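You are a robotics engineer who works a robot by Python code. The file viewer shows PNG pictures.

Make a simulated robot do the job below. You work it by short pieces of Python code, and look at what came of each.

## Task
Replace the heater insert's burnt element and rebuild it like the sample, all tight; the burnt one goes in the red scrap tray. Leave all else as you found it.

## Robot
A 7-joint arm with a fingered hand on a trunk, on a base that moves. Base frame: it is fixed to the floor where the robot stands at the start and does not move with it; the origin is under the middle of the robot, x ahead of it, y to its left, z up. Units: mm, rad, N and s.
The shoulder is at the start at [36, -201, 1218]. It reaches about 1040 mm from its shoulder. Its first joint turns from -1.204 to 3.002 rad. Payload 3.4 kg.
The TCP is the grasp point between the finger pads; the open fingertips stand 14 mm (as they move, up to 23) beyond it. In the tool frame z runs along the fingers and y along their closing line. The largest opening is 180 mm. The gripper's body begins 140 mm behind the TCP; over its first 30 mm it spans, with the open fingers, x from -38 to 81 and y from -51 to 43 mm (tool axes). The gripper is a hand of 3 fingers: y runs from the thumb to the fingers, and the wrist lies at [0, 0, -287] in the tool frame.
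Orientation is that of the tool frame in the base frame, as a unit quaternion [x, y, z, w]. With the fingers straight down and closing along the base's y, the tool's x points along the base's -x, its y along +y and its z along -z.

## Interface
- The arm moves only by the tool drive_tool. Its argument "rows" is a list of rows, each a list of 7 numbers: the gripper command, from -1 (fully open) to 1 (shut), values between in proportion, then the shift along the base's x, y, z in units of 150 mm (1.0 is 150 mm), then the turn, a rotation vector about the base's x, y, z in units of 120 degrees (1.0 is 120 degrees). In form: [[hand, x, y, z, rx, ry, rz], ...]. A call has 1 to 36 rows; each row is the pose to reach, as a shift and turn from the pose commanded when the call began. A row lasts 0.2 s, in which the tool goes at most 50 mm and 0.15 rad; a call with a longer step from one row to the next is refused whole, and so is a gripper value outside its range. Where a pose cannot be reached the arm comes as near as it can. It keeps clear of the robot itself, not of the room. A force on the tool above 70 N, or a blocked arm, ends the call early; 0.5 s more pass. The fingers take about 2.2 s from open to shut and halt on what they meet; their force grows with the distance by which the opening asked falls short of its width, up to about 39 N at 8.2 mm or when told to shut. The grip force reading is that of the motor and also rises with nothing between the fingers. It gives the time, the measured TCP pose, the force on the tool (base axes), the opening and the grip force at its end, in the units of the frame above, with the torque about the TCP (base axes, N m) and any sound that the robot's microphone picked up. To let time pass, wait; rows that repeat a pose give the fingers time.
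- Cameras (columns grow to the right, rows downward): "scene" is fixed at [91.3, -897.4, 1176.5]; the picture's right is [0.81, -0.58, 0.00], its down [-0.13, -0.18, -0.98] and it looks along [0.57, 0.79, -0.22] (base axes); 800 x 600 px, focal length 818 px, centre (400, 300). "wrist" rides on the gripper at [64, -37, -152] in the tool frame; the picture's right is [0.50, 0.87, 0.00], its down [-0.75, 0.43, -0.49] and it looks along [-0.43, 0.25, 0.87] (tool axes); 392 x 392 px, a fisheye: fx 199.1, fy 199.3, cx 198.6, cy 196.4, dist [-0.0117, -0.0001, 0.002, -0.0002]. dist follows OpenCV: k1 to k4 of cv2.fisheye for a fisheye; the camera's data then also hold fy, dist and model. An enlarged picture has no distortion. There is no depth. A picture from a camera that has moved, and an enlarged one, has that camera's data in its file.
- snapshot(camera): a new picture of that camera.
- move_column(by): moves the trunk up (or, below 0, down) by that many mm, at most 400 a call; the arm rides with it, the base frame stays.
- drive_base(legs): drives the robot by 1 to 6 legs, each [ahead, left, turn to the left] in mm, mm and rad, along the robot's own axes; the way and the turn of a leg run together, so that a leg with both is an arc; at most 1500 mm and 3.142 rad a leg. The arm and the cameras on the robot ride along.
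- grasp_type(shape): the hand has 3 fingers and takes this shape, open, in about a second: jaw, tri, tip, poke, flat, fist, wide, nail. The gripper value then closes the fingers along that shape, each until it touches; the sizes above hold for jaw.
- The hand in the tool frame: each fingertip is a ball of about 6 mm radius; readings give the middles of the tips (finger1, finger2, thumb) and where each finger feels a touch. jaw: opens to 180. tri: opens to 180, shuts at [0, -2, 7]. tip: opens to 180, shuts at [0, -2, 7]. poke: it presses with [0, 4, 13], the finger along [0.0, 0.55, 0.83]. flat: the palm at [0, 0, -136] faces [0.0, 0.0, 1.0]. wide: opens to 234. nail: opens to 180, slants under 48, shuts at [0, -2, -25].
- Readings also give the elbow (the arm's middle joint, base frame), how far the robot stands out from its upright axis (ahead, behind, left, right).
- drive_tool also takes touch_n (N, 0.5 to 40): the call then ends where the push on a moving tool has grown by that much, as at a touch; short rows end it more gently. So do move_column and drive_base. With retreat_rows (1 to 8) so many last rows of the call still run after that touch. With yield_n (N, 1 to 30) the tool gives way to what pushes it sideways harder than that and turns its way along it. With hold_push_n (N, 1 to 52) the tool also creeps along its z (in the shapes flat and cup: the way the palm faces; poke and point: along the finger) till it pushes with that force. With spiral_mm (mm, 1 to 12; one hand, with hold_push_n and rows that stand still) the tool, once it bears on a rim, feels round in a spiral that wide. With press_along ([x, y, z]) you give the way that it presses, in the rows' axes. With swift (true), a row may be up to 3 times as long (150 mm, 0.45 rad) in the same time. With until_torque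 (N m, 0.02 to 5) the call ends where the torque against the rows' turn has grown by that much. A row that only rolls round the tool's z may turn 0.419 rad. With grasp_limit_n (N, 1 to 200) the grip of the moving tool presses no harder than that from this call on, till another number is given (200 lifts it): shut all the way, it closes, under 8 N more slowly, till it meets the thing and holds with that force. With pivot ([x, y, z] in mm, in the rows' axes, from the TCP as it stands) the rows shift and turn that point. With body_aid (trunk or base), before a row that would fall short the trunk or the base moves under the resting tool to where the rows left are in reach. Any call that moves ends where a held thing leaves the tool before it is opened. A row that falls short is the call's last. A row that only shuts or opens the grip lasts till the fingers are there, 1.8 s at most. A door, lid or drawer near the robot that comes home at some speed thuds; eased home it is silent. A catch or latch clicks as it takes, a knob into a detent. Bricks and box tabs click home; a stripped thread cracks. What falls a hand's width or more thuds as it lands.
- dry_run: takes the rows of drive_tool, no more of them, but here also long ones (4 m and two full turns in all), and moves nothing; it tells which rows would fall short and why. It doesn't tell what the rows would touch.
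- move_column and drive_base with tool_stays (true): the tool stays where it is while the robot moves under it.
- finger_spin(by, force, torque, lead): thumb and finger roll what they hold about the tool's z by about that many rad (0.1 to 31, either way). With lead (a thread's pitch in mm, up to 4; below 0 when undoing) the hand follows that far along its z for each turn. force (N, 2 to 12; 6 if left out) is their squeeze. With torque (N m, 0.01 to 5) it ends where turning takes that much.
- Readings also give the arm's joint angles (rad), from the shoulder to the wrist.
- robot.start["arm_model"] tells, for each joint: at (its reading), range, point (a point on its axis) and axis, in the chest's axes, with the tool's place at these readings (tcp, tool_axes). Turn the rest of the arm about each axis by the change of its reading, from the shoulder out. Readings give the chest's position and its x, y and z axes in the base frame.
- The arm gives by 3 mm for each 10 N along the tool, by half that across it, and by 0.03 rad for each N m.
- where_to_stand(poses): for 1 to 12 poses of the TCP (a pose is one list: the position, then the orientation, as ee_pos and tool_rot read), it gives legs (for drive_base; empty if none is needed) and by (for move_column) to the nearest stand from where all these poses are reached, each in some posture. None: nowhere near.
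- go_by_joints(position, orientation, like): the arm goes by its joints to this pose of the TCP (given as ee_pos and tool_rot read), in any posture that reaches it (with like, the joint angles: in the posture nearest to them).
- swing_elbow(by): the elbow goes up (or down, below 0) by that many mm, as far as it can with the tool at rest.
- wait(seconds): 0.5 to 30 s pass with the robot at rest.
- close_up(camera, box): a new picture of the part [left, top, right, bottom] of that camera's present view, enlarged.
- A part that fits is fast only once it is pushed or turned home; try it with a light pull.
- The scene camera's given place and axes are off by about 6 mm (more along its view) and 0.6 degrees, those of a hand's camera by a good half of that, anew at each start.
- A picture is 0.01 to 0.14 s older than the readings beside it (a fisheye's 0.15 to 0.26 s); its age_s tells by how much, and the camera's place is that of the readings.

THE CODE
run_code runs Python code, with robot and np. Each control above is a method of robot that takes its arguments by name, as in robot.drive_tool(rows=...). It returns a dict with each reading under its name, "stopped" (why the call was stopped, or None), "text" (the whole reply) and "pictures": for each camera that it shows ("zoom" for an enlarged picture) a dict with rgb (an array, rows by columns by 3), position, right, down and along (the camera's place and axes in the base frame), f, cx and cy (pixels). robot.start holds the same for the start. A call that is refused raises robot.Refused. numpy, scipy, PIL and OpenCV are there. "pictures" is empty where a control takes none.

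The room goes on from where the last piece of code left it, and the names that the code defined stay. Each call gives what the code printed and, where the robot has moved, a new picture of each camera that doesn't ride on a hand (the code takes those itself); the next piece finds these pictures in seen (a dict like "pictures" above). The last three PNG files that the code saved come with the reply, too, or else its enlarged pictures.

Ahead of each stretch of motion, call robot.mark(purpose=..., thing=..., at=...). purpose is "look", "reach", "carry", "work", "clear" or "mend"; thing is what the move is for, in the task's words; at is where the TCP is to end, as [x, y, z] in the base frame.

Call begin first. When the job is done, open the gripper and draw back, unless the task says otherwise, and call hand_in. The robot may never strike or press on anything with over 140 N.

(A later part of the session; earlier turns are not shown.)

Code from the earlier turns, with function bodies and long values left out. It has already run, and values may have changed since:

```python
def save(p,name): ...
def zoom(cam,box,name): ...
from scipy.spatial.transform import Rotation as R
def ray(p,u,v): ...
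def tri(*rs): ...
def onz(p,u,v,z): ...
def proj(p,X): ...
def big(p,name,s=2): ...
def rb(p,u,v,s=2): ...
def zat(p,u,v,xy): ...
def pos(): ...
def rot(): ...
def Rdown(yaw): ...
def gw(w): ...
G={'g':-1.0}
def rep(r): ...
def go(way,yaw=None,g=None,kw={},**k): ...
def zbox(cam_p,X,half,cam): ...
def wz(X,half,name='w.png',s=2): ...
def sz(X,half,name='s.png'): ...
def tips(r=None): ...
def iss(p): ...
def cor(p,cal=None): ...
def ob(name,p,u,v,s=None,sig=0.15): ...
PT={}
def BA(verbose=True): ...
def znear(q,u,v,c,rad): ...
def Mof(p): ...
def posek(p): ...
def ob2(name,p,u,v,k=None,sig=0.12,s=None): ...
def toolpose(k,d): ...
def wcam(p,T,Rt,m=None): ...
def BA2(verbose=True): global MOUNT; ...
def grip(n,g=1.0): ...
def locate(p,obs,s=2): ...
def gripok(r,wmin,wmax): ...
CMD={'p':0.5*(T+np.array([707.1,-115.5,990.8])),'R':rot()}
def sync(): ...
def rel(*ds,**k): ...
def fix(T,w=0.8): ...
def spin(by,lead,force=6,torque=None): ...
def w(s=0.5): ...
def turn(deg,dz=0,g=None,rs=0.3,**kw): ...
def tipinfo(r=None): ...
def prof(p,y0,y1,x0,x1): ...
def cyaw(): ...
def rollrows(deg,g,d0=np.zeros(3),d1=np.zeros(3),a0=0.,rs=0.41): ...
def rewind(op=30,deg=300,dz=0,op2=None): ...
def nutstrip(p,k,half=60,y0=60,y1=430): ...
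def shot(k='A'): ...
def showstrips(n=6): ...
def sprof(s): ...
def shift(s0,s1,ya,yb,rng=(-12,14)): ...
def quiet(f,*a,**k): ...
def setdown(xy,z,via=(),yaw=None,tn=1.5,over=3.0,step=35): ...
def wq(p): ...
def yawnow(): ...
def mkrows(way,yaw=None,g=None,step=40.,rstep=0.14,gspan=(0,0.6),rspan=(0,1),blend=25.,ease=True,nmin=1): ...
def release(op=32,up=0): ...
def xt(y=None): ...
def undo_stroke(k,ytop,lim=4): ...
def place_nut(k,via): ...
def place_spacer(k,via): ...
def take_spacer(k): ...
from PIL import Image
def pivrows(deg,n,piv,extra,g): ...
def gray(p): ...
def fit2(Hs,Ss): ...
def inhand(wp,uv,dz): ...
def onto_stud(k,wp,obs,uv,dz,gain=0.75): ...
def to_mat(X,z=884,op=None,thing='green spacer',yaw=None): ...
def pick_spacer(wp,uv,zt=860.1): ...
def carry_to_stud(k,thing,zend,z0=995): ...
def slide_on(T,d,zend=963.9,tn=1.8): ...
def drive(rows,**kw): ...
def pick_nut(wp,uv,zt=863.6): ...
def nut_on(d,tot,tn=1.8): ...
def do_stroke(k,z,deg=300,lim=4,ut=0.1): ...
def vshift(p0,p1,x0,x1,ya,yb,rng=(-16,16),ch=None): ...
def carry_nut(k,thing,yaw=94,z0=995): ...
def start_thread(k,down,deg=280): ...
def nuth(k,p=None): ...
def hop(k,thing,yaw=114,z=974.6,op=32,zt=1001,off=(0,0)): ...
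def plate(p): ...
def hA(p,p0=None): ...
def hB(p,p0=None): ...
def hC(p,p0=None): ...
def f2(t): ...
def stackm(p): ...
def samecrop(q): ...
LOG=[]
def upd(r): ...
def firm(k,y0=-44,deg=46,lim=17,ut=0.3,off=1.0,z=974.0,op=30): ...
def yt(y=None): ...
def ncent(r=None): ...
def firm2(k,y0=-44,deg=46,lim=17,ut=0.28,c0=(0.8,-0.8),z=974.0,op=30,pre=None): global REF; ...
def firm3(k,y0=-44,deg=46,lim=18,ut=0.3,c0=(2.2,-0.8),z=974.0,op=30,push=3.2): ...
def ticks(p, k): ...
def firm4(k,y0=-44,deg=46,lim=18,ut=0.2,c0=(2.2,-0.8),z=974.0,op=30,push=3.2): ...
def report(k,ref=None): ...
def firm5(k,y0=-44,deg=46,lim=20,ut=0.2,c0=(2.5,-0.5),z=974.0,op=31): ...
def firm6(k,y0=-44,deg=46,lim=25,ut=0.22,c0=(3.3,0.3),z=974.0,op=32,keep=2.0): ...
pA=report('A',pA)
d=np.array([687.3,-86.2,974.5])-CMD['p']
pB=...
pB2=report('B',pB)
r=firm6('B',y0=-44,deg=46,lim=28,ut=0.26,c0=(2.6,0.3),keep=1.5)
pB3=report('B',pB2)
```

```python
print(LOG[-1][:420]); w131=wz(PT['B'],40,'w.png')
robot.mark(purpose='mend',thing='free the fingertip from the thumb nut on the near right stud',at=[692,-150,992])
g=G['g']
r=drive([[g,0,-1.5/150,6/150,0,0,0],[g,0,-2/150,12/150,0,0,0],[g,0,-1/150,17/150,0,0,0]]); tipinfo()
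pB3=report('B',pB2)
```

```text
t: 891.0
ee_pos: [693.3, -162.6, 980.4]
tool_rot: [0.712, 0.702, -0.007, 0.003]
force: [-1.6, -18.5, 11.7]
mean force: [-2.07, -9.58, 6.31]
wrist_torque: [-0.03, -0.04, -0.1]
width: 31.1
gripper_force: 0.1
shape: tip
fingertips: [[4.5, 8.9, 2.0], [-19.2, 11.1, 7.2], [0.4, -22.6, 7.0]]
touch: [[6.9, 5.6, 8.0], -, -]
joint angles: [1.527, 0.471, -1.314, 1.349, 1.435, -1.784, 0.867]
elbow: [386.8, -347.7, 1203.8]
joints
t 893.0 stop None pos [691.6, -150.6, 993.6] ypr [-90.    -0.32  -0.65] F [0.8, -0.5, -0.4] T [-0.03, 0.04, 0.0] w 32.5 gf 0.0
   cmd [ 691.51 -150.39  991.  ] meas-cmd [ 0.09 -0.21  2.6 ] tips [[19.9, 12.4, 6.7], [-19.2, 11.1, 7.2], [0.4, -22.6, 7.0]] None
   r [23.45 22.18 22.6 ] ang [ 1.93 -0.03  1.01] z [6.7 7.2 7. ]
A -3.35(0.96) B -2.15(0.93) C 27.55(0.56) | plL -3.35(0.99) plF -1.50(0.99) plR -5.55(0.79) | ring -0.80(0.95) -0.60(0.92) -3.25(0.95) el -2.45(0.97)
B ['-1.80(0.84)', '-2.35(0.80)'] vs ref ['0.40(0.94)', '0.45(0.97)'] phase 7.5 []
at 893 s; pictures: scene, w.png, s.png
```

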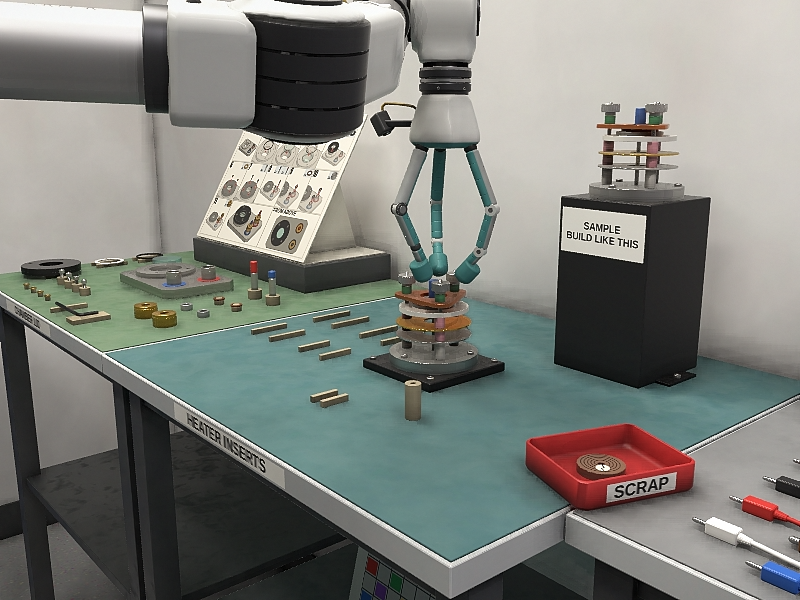

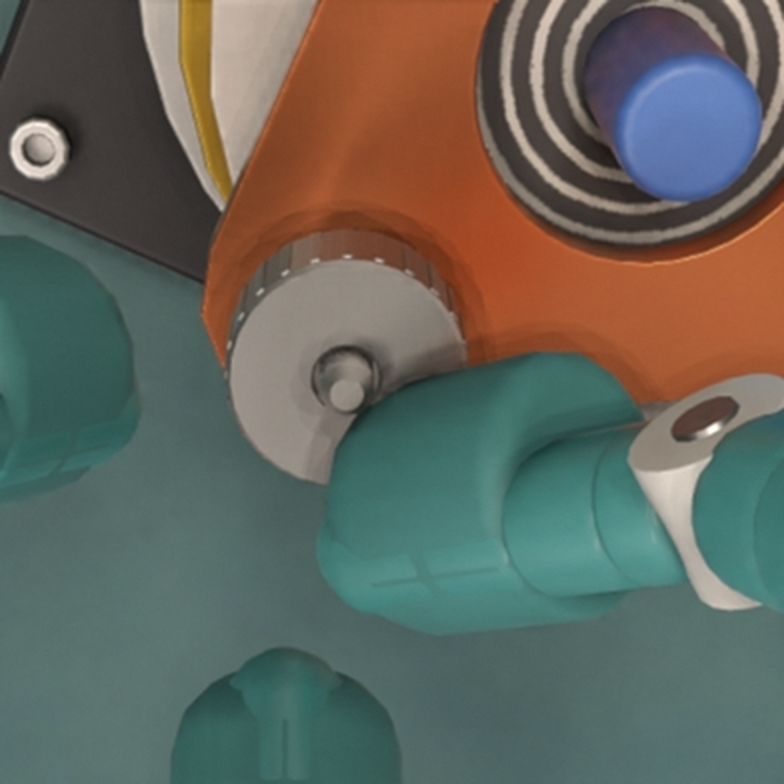

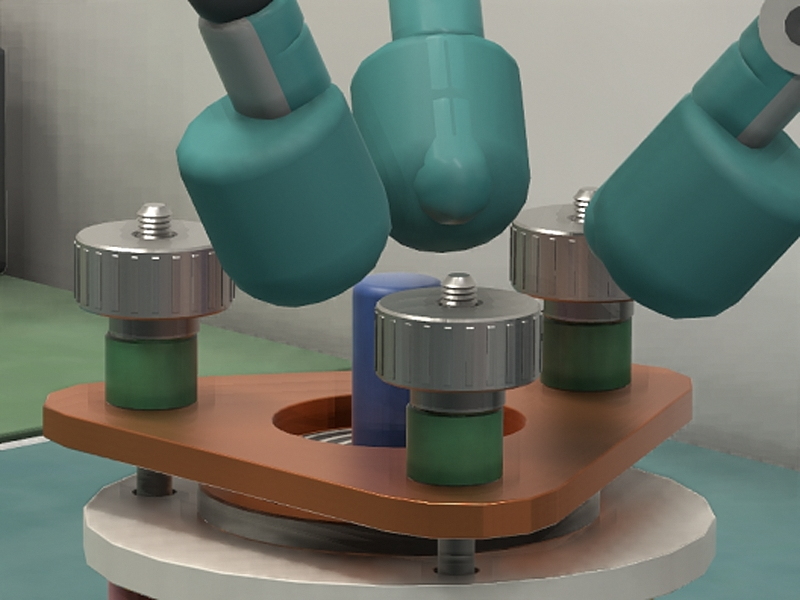

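```python
def snug(k,lim=25,ut=0.26,keep=1.5,deg=46):
    y0=yawnow()
    r=quiet(drive,[[1,0,0,0,0,0,0]],grasp_limit_n=7); rad,ang,zz=tipinfo(); c,rr=ncent(); print('   ',r['ee_pos'],r['force'],r['gripper_force'],'c',c,rr)
    if rad.mean()<=13.0 or np.abs(ang).max()>20: print('bad grip'); return None
    N=CMD['p']+c[0]*xt()+c[1]*yt(); y1=y0-deg
    d=N-keep*xt(y1)+1.0*yt(y1)-CMD['p']
    if np.linalg.norm(d)>3.8: d*=3.8/np.linalg.norm(d)
    n=int(np.ceil(deg/23.6)); rows=[[1,*(d*i/n/150),0,0,-deg*i/n/120] for i in range(1,n+1)]
    r=quiet(drive,rows,grasp_limit_n=lim,until_torque=ut)
    e=np.array([PT[k][0],PT[k][1]-0.6,974.4])-CMD['p']
    r2=quiet(drive,[[gw(30),*(e*0.5/150),0,0,0],[gw(31),*(e/150),0,0,0]],grasp_limit_n=7)
    tipinfo(r); c,rr=ncent(r); rn=-(c[0]*xt()+c[1]*yt())/1000; F=np.array(r['force'])
    print(r['stopped'],r['ee_pos'],r['force'],r['wrist_torque'],'c',c,'torque about nut %.3f'%(r['wrist_torque'][2]+rn[0]*F[1]-rn[1]*F[0]))
    print('after opening',r2['ee_pos'],r2['force'],r2['fingertips'],r2.get('touch'))
    return r
robot.mark(purpose='work',thing='thumb nut on the near right stud, tighten',at=[692,-147,974])
tgt=np.array([PT['B'][0],PT['B'][1],974.0])-2.4*xt(-44)-0.3*yt(-44)
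r=go([tgt+[0,0,11],tgt],-44,gw(32),step=5,blend=2,nmin=7,rspan=(0,0.9))
if np.linalg.norm(r['force'])<3:
    r=snug('B')
pB4=report('B',pB3)
Image.fromarray(np.vstack([q['rgb'][300:347,373:543] for q in (pB3,pB4)])).resize((1020,564),Image.LANCZOS).save('a.png')
```

```text
t 895.4 stop None pos [693.6, -147.4, 974.3] ypr [-43.79  -0.17   0.19] F [0.2, 0.5, 0.0] T [0.0, -0.04, 0.05] w 32.5 gf 0.1
   cmd [ 693.6  -149.27  974.  ] meas-cmd [-0.    1.87  0.3 ] tips [[19.9, 12.4, 6.7], [-19.2, 11.1, 7.2], [0.4, -22.6, 7.0]] None
   r [16.91 11.42 15.01] ang [-1.77  0.07  1.91] z [6.7 6.6 6.8]
    [693.8, -147.8, 974.1] [-0.2, -0.4, -0.7] 4.6 c [ 3.2  -0.68] 14.570396948287087
   r [15.01 13.02 13.2 ] ang [-51.09 -49.38   0.  ] z [4.9 5.9 5.7]
None [690.8, -149.1, 974.4] [-2.7, -4.0, -0.4] [-0.04, -0.02, 0.09] c [1.78 0.07] torque about nut 0.086
after opening [692.6, -147.1, 975.2] [0.1, 1.1, 0.8] [[18.7, 10.5, 7.2], [-18.1, 10.6, 6.8], [0.1, -21.0, 7.2]] None
A -3.35(0.96) B -2.20(0.93) C -3.30(0.94) | plL -3.35(0.99) plF -1.50(0.99) plR -1.05(0.21) | ring -0.65(0.94) -0.60(0.91) -2.60(0.94) el -2.50(0.95)
B ['-2.20(0.84)', '-2.40(0.79)'] vs ref ['-0.05(1.00)', '-0.05(1.00)'] phase 7.8 []
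at 900 s; pictures: scene, s.png, a.png
```

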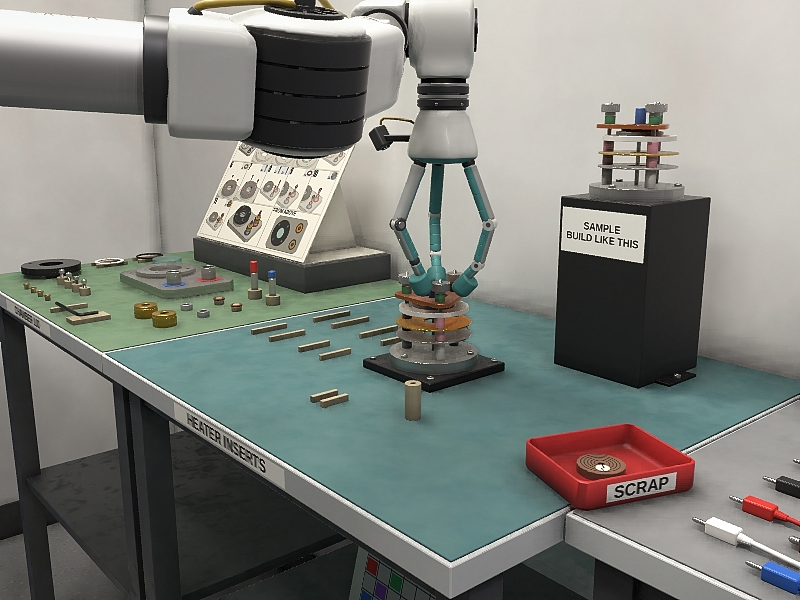

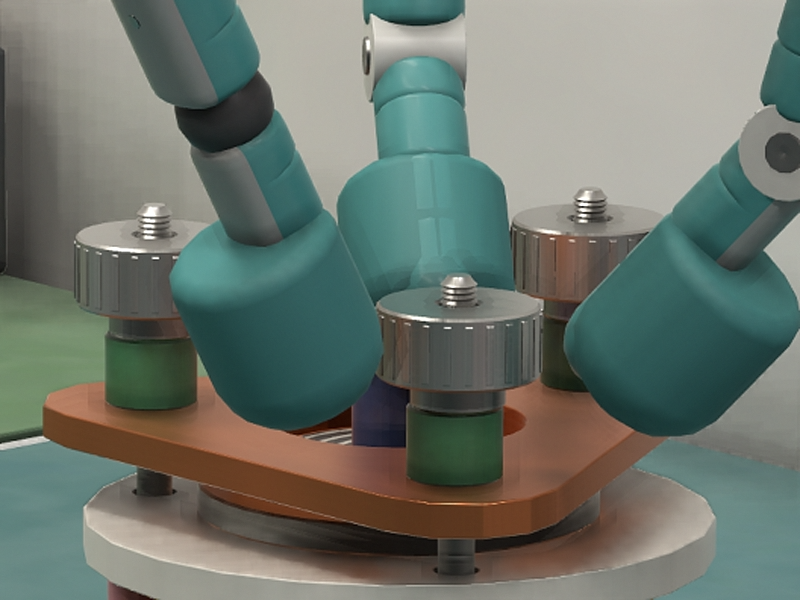

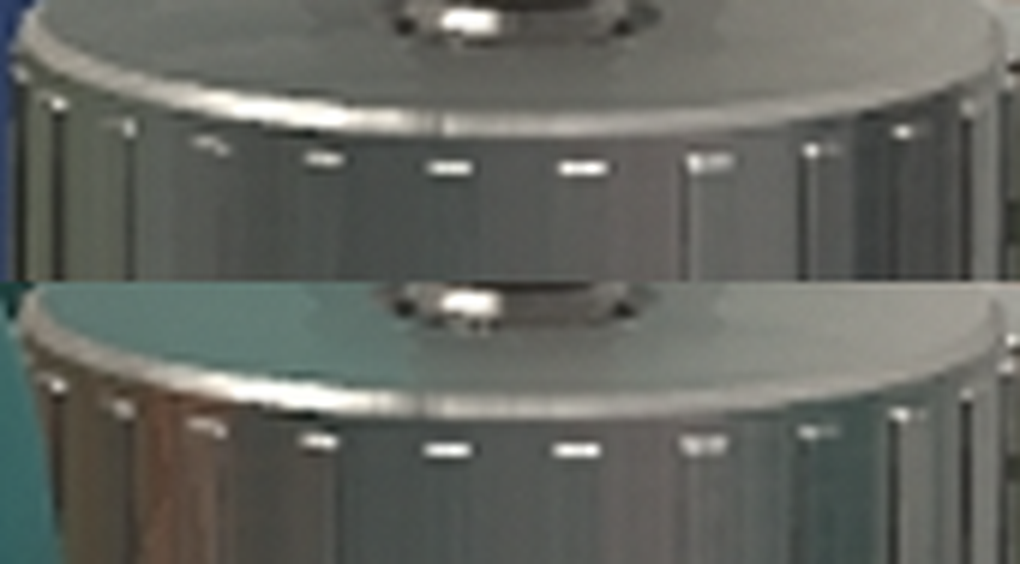

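```python
def tq(r):
    c,rr=ncent(r); y=np.degrees((R.from_quat(r['tool_rot'])*R.from_quat([0,1,0,0]).inv()).as_euler('ZYX')[0])
    rn=-(c[0]*xt(y)+c[1]*yt(y))/1000; F=np.array(r['force'])
    return r['wrist_torque'][2]+rn[0]*F[1]-rn[1]*F[0],c
def snug2(k,lim=20,ut=0.19,keep=3.0,deg=60,extra=14):
    y0=yawnow(); res=[]
    r=quiet(drive,[[1,0,0,0,0,0,0]],grasp_limit_n=7); rad,ang,zz=quiet(tipinfo); c0,rr=ncent()
    if rad.mean()<=13.0 or np.abs(ang).max()>20: print('bad grip',rad,ang); return None
    N=CMD['p']+c0[0]*xt()+c0[1]*yt(); y1=y0-deg
    d=N-keep*xt(y1)+1.0*yt(y1)-CMD['p']
    if np.linalg.norm(d)>4.5: d*=4.5/np.linalg.norm(d)
    n=int(np.ceil(deg/23.6)); rows=[[1,*(d*i/n/150),0,0,-deg*i/n/120] for i in range(1,n+1)]
    r=quiet(drive,rows,grasp_limit_n=lim,until_torque=ut); res.append(r)
    t,c=tq(r); f=np.array(r['fingertips'])
    if r['stopped'] and t<0.31 and f[:,2].min()>3.5 and extra:
        r=quiet(drive,[[1,0,0,0,0,0,-extra/120]]); res.append(r)
    e=np.array([PT[k][0],PT[k][1]-0.6,974.4])-CMD['p']
    r2=quiet(drive,[[gw(30),*(e*0.5/150),0,0,0],[gw(31),*(e/150),0,0,0]],grasp_limit_n=7)
    print('c at close',c0,'d',d)
    for r in res:
        t,c=tq(r); print(bool(r['stopped']),r['ee_pos'],r['force'],r['wrist_torque'],r['fingertips'],'c',c,'torque about nut %.3f'%t)
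    print('after opening',r2['ee_pos'],r2['force'],r2['fingertips'],r2.get('touch'),'yaw',yawnow())
    return r2
def wind(k,y0,c0=(2.4,0.0),z=974.0,op=32):
    tgt=np.array([PT[k][0],PT[k][1],z])-c0[0]*xt(y0)-c0[1]*yt(y0); d=tgt-CMD['p']; dy=y0-yawnow()
    n=max(2,int(np.ceil(abs(np.radians(dy))/0.36)),int(np.ceil(np.linalg.norm(d)/1.2)))
    return quiet(drive,[[gw(op),*(d*i/n/150),0,0,dy*i/n/120] for i in range(1,n+1)],grasp_limit_n=7)
r=wind('B',-26)
r=snug2('B')
pB5=report('B',pB4)
Image.fromarray(np.vstack([q['rgb'][300:347,373:543] for q in (pB4,pB5)])).resize((1020,564),Image.LANCZOS).save('a.png')
```

```text
c at close [ 2.75 -2.03] d [-2.15 -3.54  0.  ]
False [692.9, -149.3, 975.2] [-3.4, 0.7, -0.6] [-0.05, -0.01, 0.21] [[16.7, -0.9, 6.9], [-3.9, 12.4, 5.9], [0.2, -13.7, 5.2]] c [2.73 0.07] torque about nut 0.201
after opening [693.4, -145.6, 976.7] [-0.2, 0.2, 0.0] [[19.7, 2.0, 5.9], [-8.8, 13.4, 5.7], [0.0, -19.5, 5.9]] None yaw -86.0
A -3.35(0.96) B -2.30(0.93) C -3.35(0.81) | plL -3.35(0.99) plF -1.55(0.97) plR -10.60(0.23) | ring -1.30(0.94) -0.65(0.79) -2.65(0.95) el -3.25(0.96)
B ['-1.80(0.82)', '-2.40(0.69)'] vs ref ['-0.00(1.00)', '-0.05(0.99)'] phase 8.4 []
at 906 s; pictures: scene, s.png, a.png
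```

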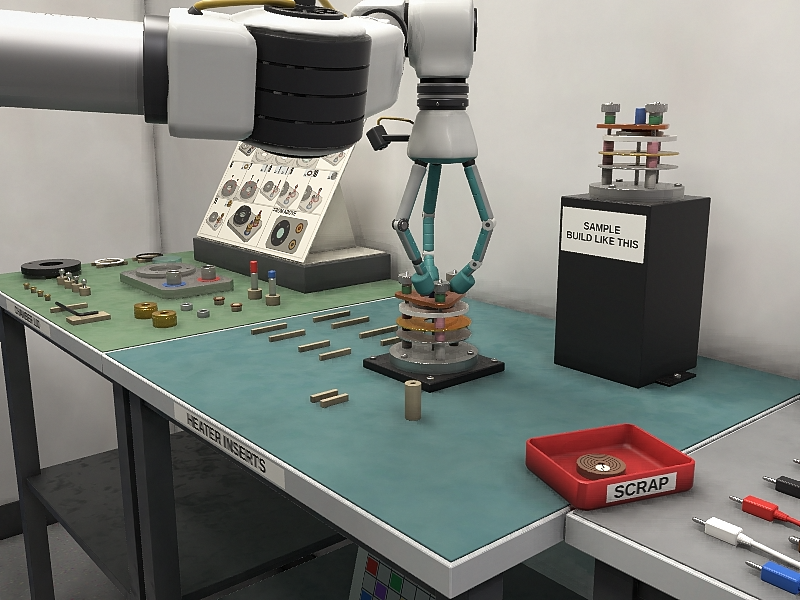

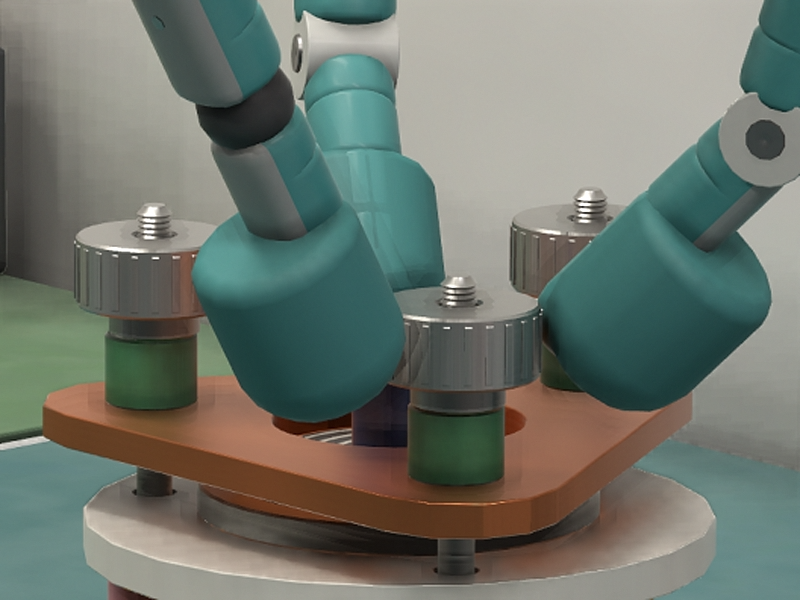

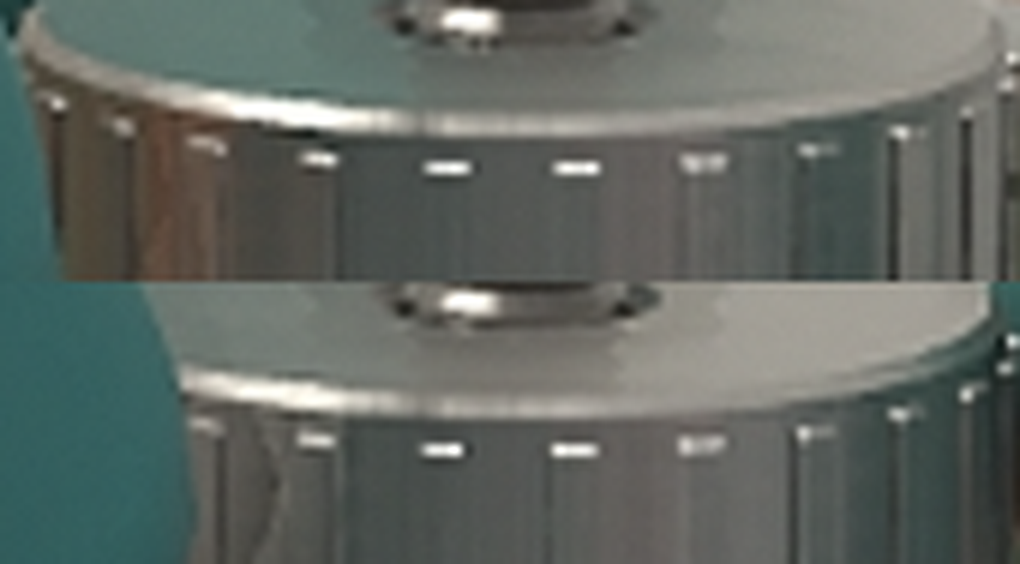

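```python
o=-2.2*xt(-30)+0.0*yt(-30)
r=hop('C','thumb nut on the far stud',yaw=-30,z=974.0,op=31,off=o[:2])
pC=shot('C'); print(stackm(pC))
if np.linalg.norm(r['force'])<3:
    robot.mark(purpose='work',thing='thumb nut on the far stud, check that it is tight',at=[743,-112,974])
    r=snug2('C',lim=22,ut=0.19,keep=1.5,deg=60)
pC2=report('C')
Image.fromarray(np.vstack([q['rgb'][215:262,505:675] for q in (pA,pC2)])).resize((1020,564),Image.LANCZOS).save('a.png'); print(ticks(pA,'C'))
```

```text
t 909.5 stop None pos [746.7, -110.9, 976.2] ypr [-30.38   0.25   0.05] F [0.2, 0.0, -0.2] T [0.01, 0.0, 0.0] w 30.4 gf 0.1
   cmd [ 745.07 -113.07  974.  ] meas-cmd [1.63 2.17 2.2 ] tips [[17.9, 10.1, 6.6], [-18.7, 11.3, 6.3], [0.6, -21.0, 6.9]] None
A -3.35(0.96) B -2.10(0.94) C 26.00(0.19) | plL -3.35(0.99) plF -1.50(0.99) plR -4.45(0.83) | ring -0.65(0.94) -5.55(0.65) -2.70(0.95) el -2.40(0.96)
EXTRA {'stopped in row 3': 'the torque grew by the amount asked; the commanded pose is now the measured one'}
c at close [ 3.13 -1.8 ] d [-2.61 -1.49  0.  ]
True [743.7, -118.0, 973.3] [4.0, -2.3, 0.2] [0.06, -0.01, 0.27] [[19.0, 2.5, 5.8], [3.1, 12.3, 5.2], [-0.8, -13.5, 5.2]] c [ 5.7  -1.29] torque about nut 0.289
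False [742.4, -120.9, 972.9] [-1.2, -5.7, 0.3] [0.03, 0.05, 0.35] [[21.3, -1.2, 5.9], [7.5, 12.3, 3.6], [0.3, -12.0, 5.1]] c [ 7.94 -1.05] torque about nut 0.344
after opening [744.2, -112.1, 975.3] [0.9, 0.6, -0.3] [[23.1, 1.3, 6.2], [-0.9, 15.4, 4.3], [0.5, -19.9, 4.7]] [None, [-0.7, 10.4, 3.5], None] yaw -102.2172518643834
A -3.60(0.95) B -2.55(0.92) C -3.45(0.89) | plL -3.10(0.99) plF -1.45(0.99) plR -0.45(0.83) | ring 0.25(0.94) 0.25(0.91) -1.55(0.97) el -1.45(0.97)
C ['-3.45(0.89)', '-3.45(0.97)'] vs ref  phase 14.0 []
13.6
at 915 s; pictures: scene, s.png, a.png
```

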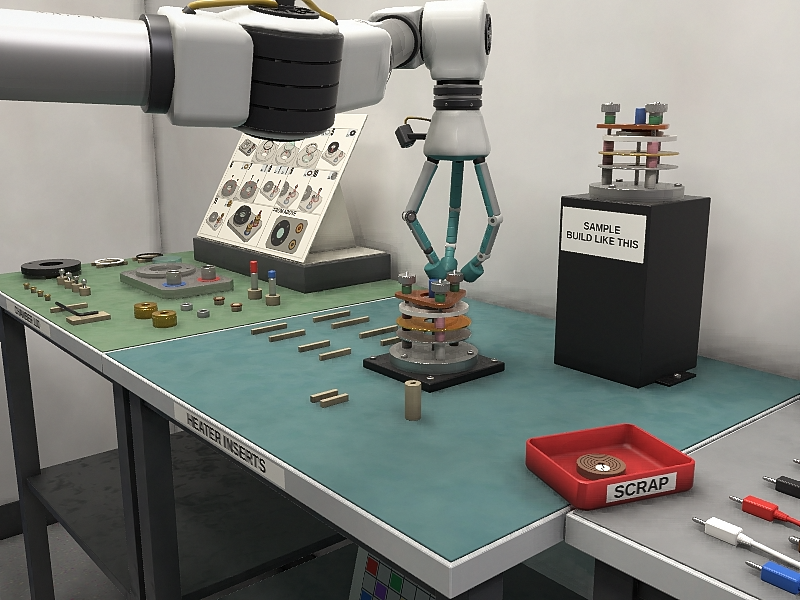

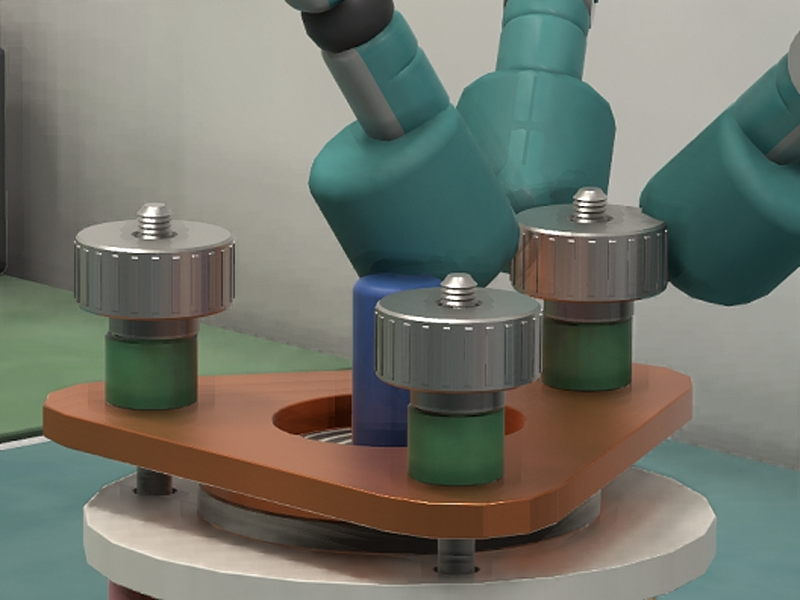

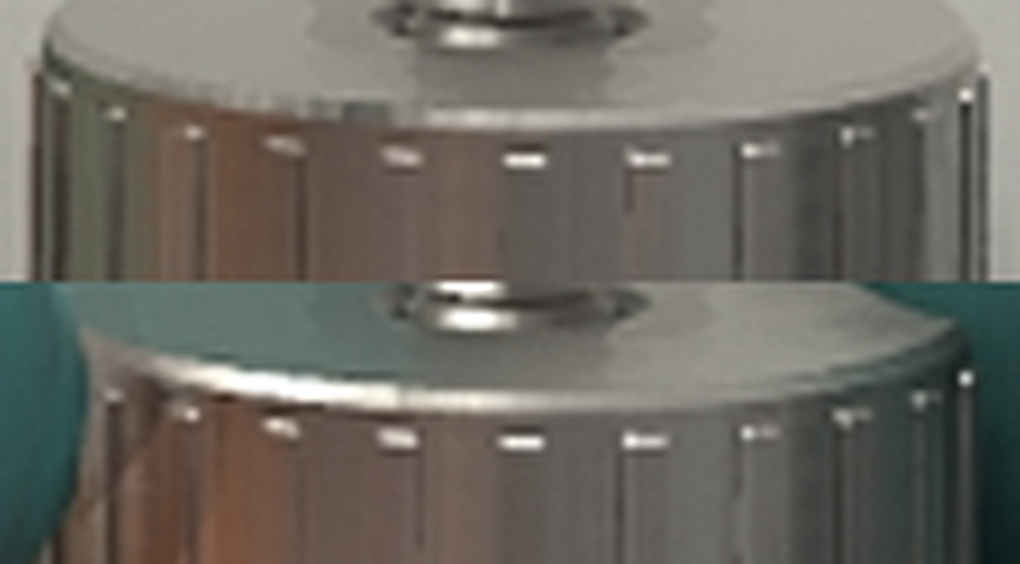

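```python
o=-2.0*xt(-30)+0.0*yt(-30)
r=hop('B','thumb nut on the near right stud',yaw=-30,z=974.0,op=32,off=o[:2])
if np.linalg.norm(r['force'])<3 and not r['stopped']:
    robot.mark(purpose='work',thing='thumb nut on the near right stud, last tightening',at=[692,-147,974])
    r=snug2('B',lim=22,ut=0.17,keep=1.5,deg=60)
pB6=report('B',pB5)
Image.fromarray(np.vstack([q['rgb'][300:347,373:543] for q in (pB5,pB6)])).resize((1020,564),Image.LANCZOS).save('a.png')
```

```text
t 919.6 stop None pos [692.5, -147.3, 973.1] ypr [-30.74  -0.08   0.14] F [-0.5, -0.4, -0.2] T [-0.02, 0.0, -0.05] w 32.9 gf 0.1
   cmd [ 693.72 -148.19  974.  ] meas-cmd [-1.22  0.89 -0.9 ] tips [[19.5, 10.2, 6.4], [-19.0, 11.4, 7.0], [-0.4, -22.7, 6.8]] None
c at close [ 1.   -0.99] d [-0.36 -1.86  0.  ]
False [691.2, -148.8, 974.2] [-4.5, -0.2, 0.8] [0.01, 0.01, 0.17] [[15.5, -2.8, 5.8], [-2.9, 13.0, 6.2], [-0.3, -12.9, 5.0]] c [2.3  0.44] torque about nut 0.160
after opening [692.3, -147.0, 975.6] [0.3, 0.5, -0.1] [[19.4, 1.0, 5.8], [-8.1, 16.5, 5.4], [0.6, -18.6, 5.1]] None yaw -90.0
A -3.35(0.96) B -2.30(0.93) C -3.30(0.92) | plL -3.45(0.99) plF -1.65(0.95) plR -16.00(0.15) | ring -1.20(0.94) -1.45(0.85) -2.65(0.94) el -2.60(0.96)
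B ['-1.80(0.84)', '-2.40(0.75)'] vs ref ['-0.00(1.00)', '-0.00(1.00)'] phase 9.2 []
at 923 s; pictures: scene, s.png, a.png
```

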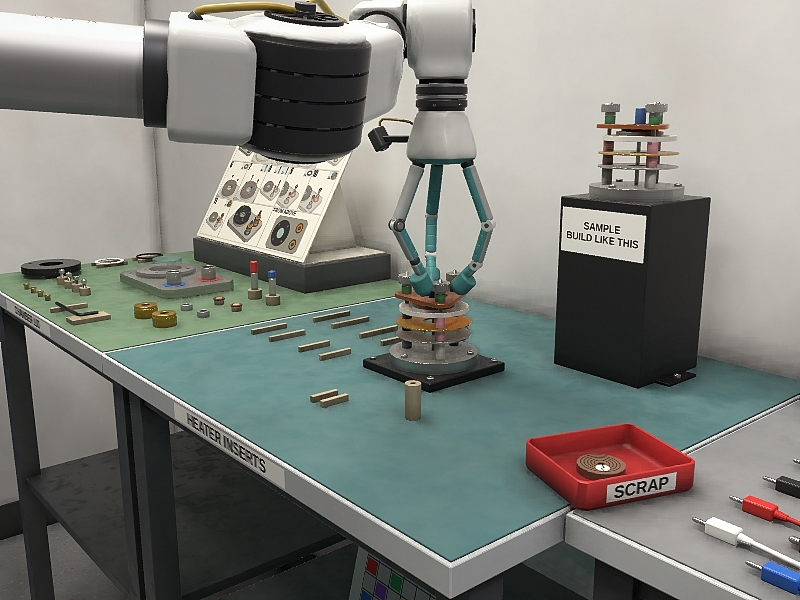

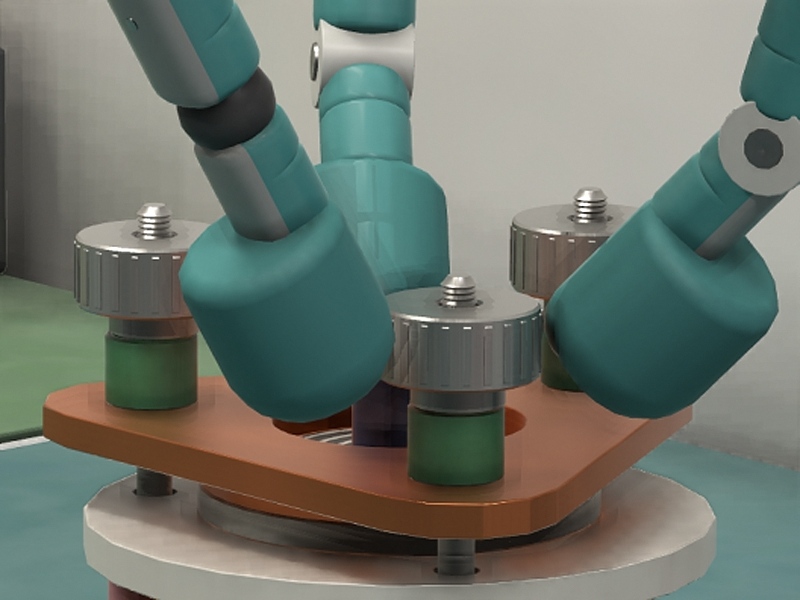

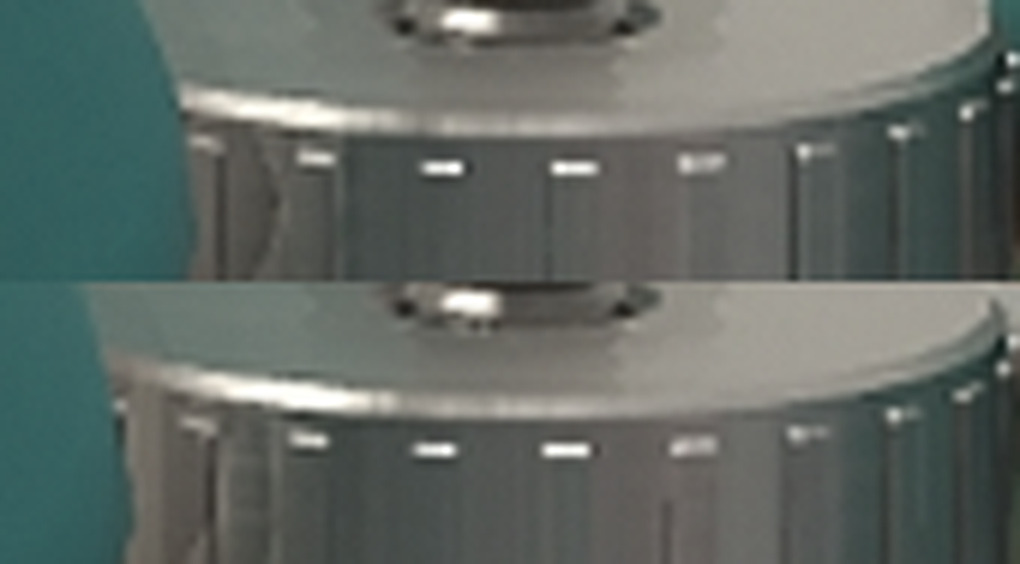

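```python
def snug3(k,lim=22,ut=0.24,keep=6.5,deg=57,extra=13):
    y0=yawnow(); res=[]
    r=quiet(drive,[[1,0,0,0,0,0,0]],grasp_limit_n=7); rad,ang,zz=quiet(tipinfo); c0,rr=ncent()
    if rad.mean()<=13.0 or np.abs(ang).max()>20: print('bad grip',rad,ang); return None
    N=CMD['p']+c0[0]*xt()+c0[1]*yt(); y1=y0-deg
    d=N-keep*xt(y1)+1.2*yt(y1)-CMD['p']
    n=max(int(np.ceil(deg/23.6)),int(np.ceil(np.linalg.norm(d)/1.9))); rows=[[1,*(d*i/n/150),0,0,-deg*i/n/120] for i in range(1,n+1)]
    r=quiet(drive,rows,grasp_limit_n=lim,until_torque=ut); res.append(r)
    t,c=tq(r); f=np.array(r['fingertips'])
    if 0.17<t<0.31 and f[:,2].min()>3.5 and c[0]>3.5 and extra:
        N=CMD['p']+c[0]*xt()+c[1]*yt(); y2=yawnow()-extra
        d2=N-(c[0]+1.2)*xt(y2)-c[1]*yt(y2)-CMD['p']; d2*=min(1,1.9/np.linalg.norm(d2))
        r=quiet(drive,[[1,*(d2/150),0,0,-extra/120]]); res.append(r)
    e=np.array([PT[k][0],PT[k][1]-0.6,974.4])-CMD['p']
    r2=quiet(drive,[[gw(30),*(e*0.5/150),0,0,0],[gw(31),*(e/150),0,0,0]],grasp_limit_n=7)
    print('c at close',c0,'d',d)
    for r in res:
        t,c=tq(r); print(bool(r['stopped']),r['ee_pos'],r['force'],r['wrist_torque'],r['fingertips'],'c',c,'torque about nut %.3f'%t)
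    print('after opening',r2['ee_pos'],r2['force'],r2['fingertips'],r2.get('touch'),'yaw',yawnow())
    return r2
r=wind('B',-30,c0=(2.8,0.2))
r=snug3('B')
pB7=report('B',pB6)
Image.fromarray(np.vstack([q['rgb'][300:347,373:543] for q in (pB6,pB7)])).resize((1020,564),Image.LANCZOS).save('a.png')
```

```text
c at close [ 0.91 -0.33] d [ 0.59 -6.25  0.  ]
False [693.6, -158.0, 971.4] [-4.9, -4.6, 0.2] [0.02, 0.03, -0.12] [[21.8, -9.4, 6.4], [4.4, 11.2, 3.0], [0.1, -7.9, 5.1]] c [11.52 -0.44] torque about nut -0.180
after opening [691.9, -148.4, 975.6] [-1.0, 0.7, 0.5] [[18.6, 12.0, 7.2], [-20.1, 11.2, 7.7], [-0.3, -22.5, 8.5]] None yaw -87.00000000000001
A -3.35(0.96) B -2.20(0.94) C -3.25(0.95) | plL -3.40(0.99) plF -1.50(0.98) plR -4.15(0.22) | ring -1.20(0.95) -0.60(0.88) -2.60(0.95) el -2.60(0.96)
B ['-2.20(0.84)', '-2.40(0.75)'] vs ref ['-0.00(1.00)', '-0.00(1.00)'] phase 9.4 []
at 930 s; pictures: scene, s.png, a.png
```

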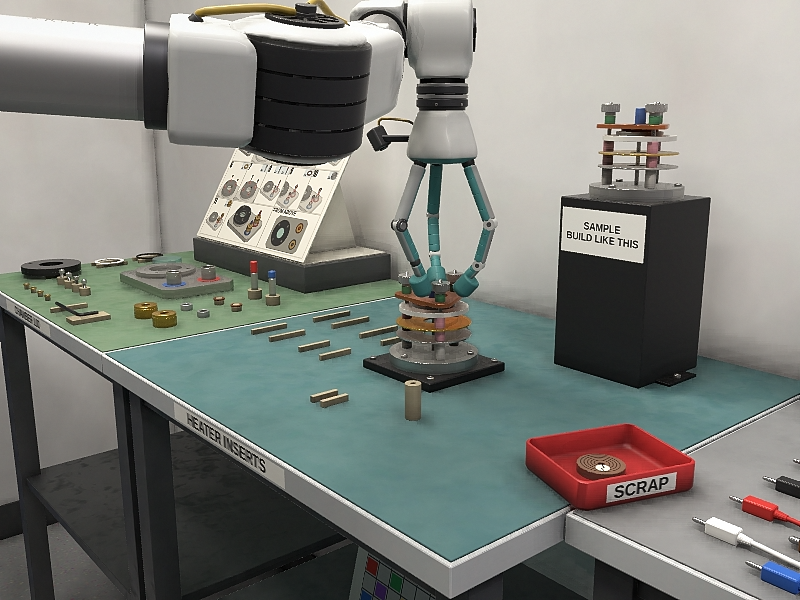

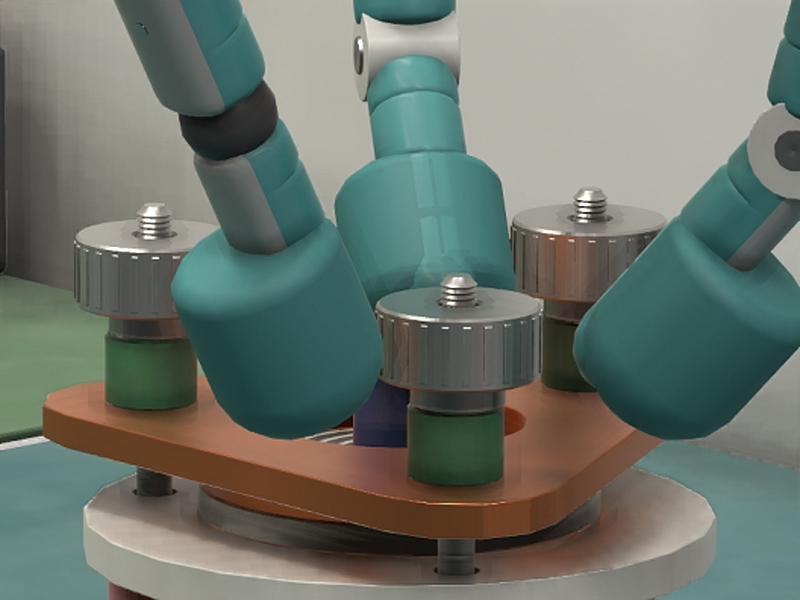

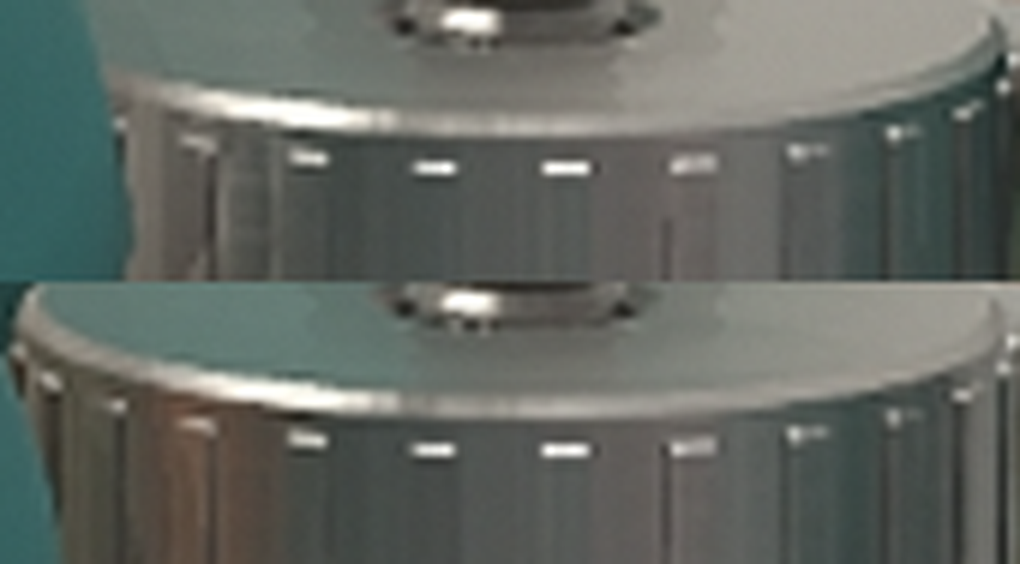

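```python
def snug4(k,lim=22,keep=1.5,deg=46,extra=13,goal=0.31):
    y0=yawnow(); res=[]
    r=quiet(drive,[[1,0,0,0,0,0,0]],grasp_limit_n=7); rad,ang,zz=quiet(tipinfo); c0,rr=ncent()
    if rad.mean()<=13.0 or np.abs(ang).max()>20: print('bad grip',rad,ang); return None
    N=CMD['p']+c0[0]*xt()+c0[1]*yt(); y1=y0-deg
    d=N-keep*xt(y1)+1.2*yt(y1)-CMD['p']
    if np.linalg.norm(d)>3.7: d*=3.7/np.linalg.norm(d)
    n=int(np.ceil(deg/23.6)); rows=[[1,*(d*i/n/150),0,0,-deg*i/n/120] for i in range(1,n+1)]
    r=quiet(drive,rows,grasp_limit_n=lim,until_torque=0.15); res.append(r); last=0
    for i in range(3):
        t,c=tq(r); f=np.array(r['fingertips'])
        if not (max(0.13,last-0.01)<t<goal and f[:,2].min()>3.3 and 2.5<c[0]<8 and f[0,1]>-2.5): break
        last=t
        r=quiet(drive,[[1,0,0,0,0,0,-extra/120]]); res.append(r)
    e=np.array([PT[k][0],PT[k][1]-0.6,974.4])-CMD['p']
    r2=quiet(drive,[[gw(30),*(e*0.5/150),0,0,0],[gw(31),*(e/150),0,0,0]],grasp_limit_n=7)
    print('c at close',c0,'d',d)
    for r in res:
        t,c=tq(r); print(bool(r['stopped']),r['ee_pos'],r['force'],r['wrist_torque'],r['fingertips'],'c',c,'torque about nut %.3f'%t)
    print('after opening',r2['ee_pos'],r2['force'],r2['fingertips'],r2.get('touch'),'yaw',yawnow())
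    return r2
r=wind('B',-40,c0=(3.2,0.0)); print(r['ee_pos'],r['force'],r.get('touch'))
r=snug4('B')
pB8=report('B',pB7)
Image.fromarray(np.vstack([q['rgb'][300:347,373:543] for q in (pB7,pB8)])).resize((1020,564),Image.LANCZOS).save('a.png')
```

```text
[694.0, -149.6, 974.8] [-0.3, 0.6, -0.3] None
c at close [2.53 0.59] d [-0.26  0.67  0.  ]
False [692.0, -149.1, 975.1] [-6.3, -2.2, 0.5] [-0.01, 0.06, 0.17] [[14.6, -2.2, 6.7], [-4.9, 12.5, 5.1], [0.2, -13.2, 6.4]] c [1.24 0.36] torque about nut 0.163
after opening [692.2, -148.2, 975.2] [0.3, 0.5, -0.1] [[19.4, 8.8, 6.8], [-16.2, 12.1, 7.1], [0.2, -22.1, 7.0]] None yaw -86.0
A -3.40(0.96) B -2.25(0.96) C -3.30(0.94) | plL -3.35(0.99) plF -1.55(0.98) plR -7.00(0.11) | ring -0.75(0.94) -1.35(0.81) -2.60(0.95) el -2.60(0.96)
B ['-2.20(0.87)', '-2.45(0.78)'] vs ref ['-0.05(0.99)', '-0.00(1.00)'] phase 9.9 []
at 935 s; pictures: scene, s.png, a.png
```

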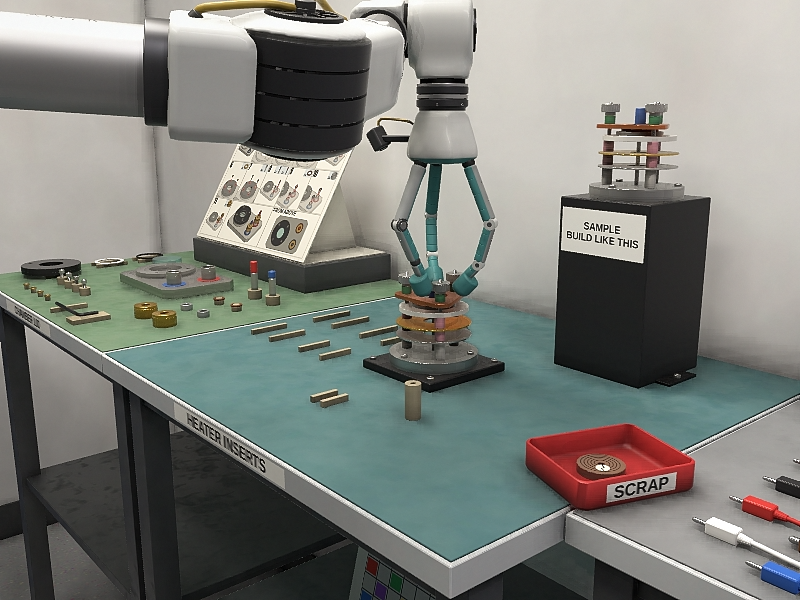

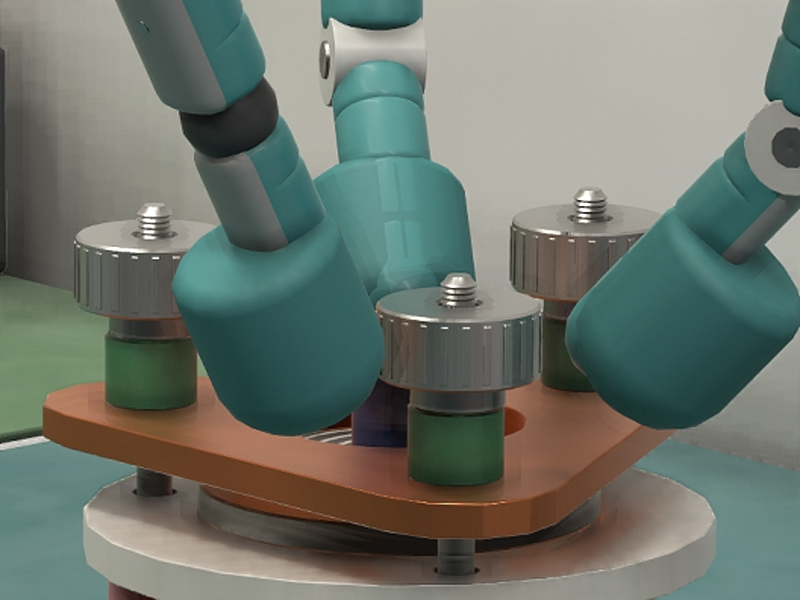

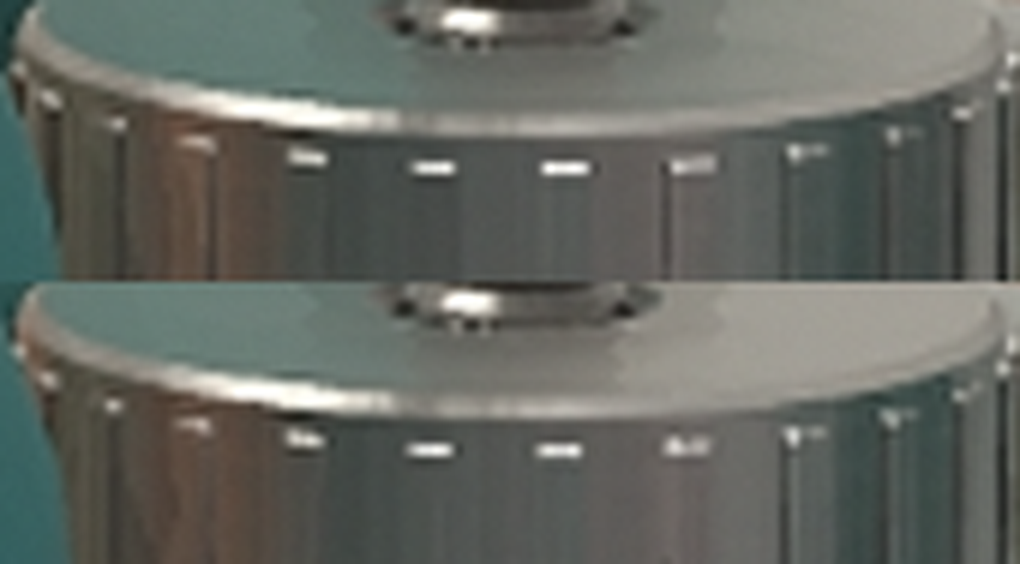

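```python
def snug5(k,lim=22,keep=3.5,deg=33,extra=11,goal=0.31):
    y0=yawnow(); res=[]
    r=quiet(drive,[[1,0,0,0,0,0,0]],grasp_limit_n=7); rad,ang,zz=quiet(tipinfo); c0,rr=ncent()
    if rad.mean()<=13.0 or np.abs(ang).max()>20: print('bad grip',rad,ang); return None
    N=CMD['p']+c0[0]*xt()+c0[1]*yt(); y1=y0-deg
    d=N-keep*xt(y1)+1.6*yt(y1)-CMD['p']
    if np.linalg.norm(d)>3.7: d*=3.7/np.linalg.norm(d)
    rows=[[1,*(d*a/150),0,0,-b/120] for a,b in ((0.15,1.5),(0.3,3),(0.65,(deg+3)/2),(1,deg))]
    r=quiet(drive,rows,grasp_limit_n=lim,until_torque=0.27); res.append(r); last=0
    for i in range(3):
        t,c=tq(r); f=np.array(r['fingertips'])
        if not (max(0.13,last-0.01)<t<goal and f[:,2].min()>3.3 and 2.0<c[0]<8 and f[0,1]-c[1]>-0.5): break
        last=t
        r=quiet(drive,[[1,0,0,0,0,0,-extra/120]]); res.append(r)
    e=np.array([PT[k][0],PT[k][1]-0.6,974.4])-CMD['p']
    r2=quiet(drive,[[gw(30),*(e*0.5/150),0,0,0],[gw(31),*(e/150),0,0,0]],grasp_limit_n=7)
    print('c at close',c0,'d',d)
    for r in res:
        t,c=tq(r); print(bool(r['stopped']),r['ee_pos'],r['force'],r['wrist_torque'],r['fingertips'],'c',c,'torque about nut %.3f'%t)
    print('after opening',r2['ee_pos'],r2['force'],r2['fingertips'],r2.get('touch'),'yaw',yawnow())
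    return r2
r=wind('B',-46,c0=(3.0,-1.0)); print(r['ee_pos'],r['force'],r.get('touch'))
r=snug5('B')
pB9=report('B',pB8)
Image.fromarray(np.vstack([q['rgb'][300:347,373:543] for q in (pB8,pB9)])).resize((1020,564),Image.LANCZOS).save('a.png')
```

```text
[693.6, -148.5, 975.9] [0.3, -0.6, 0.5] None
c at close [ 2.43 -1.66] d [-0.65 -2.54  0.  ]
False [692.6, -150.5, 974.3] [-3.1, 1.3, -0.9] [0.01, 0.01, 0.1] [[17.2, 0.4, 6.0], [-5.0, 10.7, 6.3], [0.0, -14.2, 5.0]] c [ 3.25 -0.6 ] torque about nut 0.092
after opening [692.8, -147.6, 975.5] [0.5, -0.3, 0.9] [[20.2, 8.2, 7.1], [-16.4, 11.8, 6.3], [-0.8, -19.5, 7.2]] [[26.2, 15.9, 8.2], None, None] yaw -79.00000000000001
A -3.40(0.96) B -2.65(0.96) C -3.25(0.93) | plL -3.40(0.99) plF -1.55(0.97) plR -7.00(0.14) | ring -1.15(0.95) -1.50(0.76) -2.70(0.96) el -2.60(0.95)
B ['-1.80(0.83)', '-2.40(0.74)'] vs ref ['0.05(1.00)', '-0.00(1.00)'] phase 9.7 []
at 940 s; pictures: scene, s.png, a.png
```

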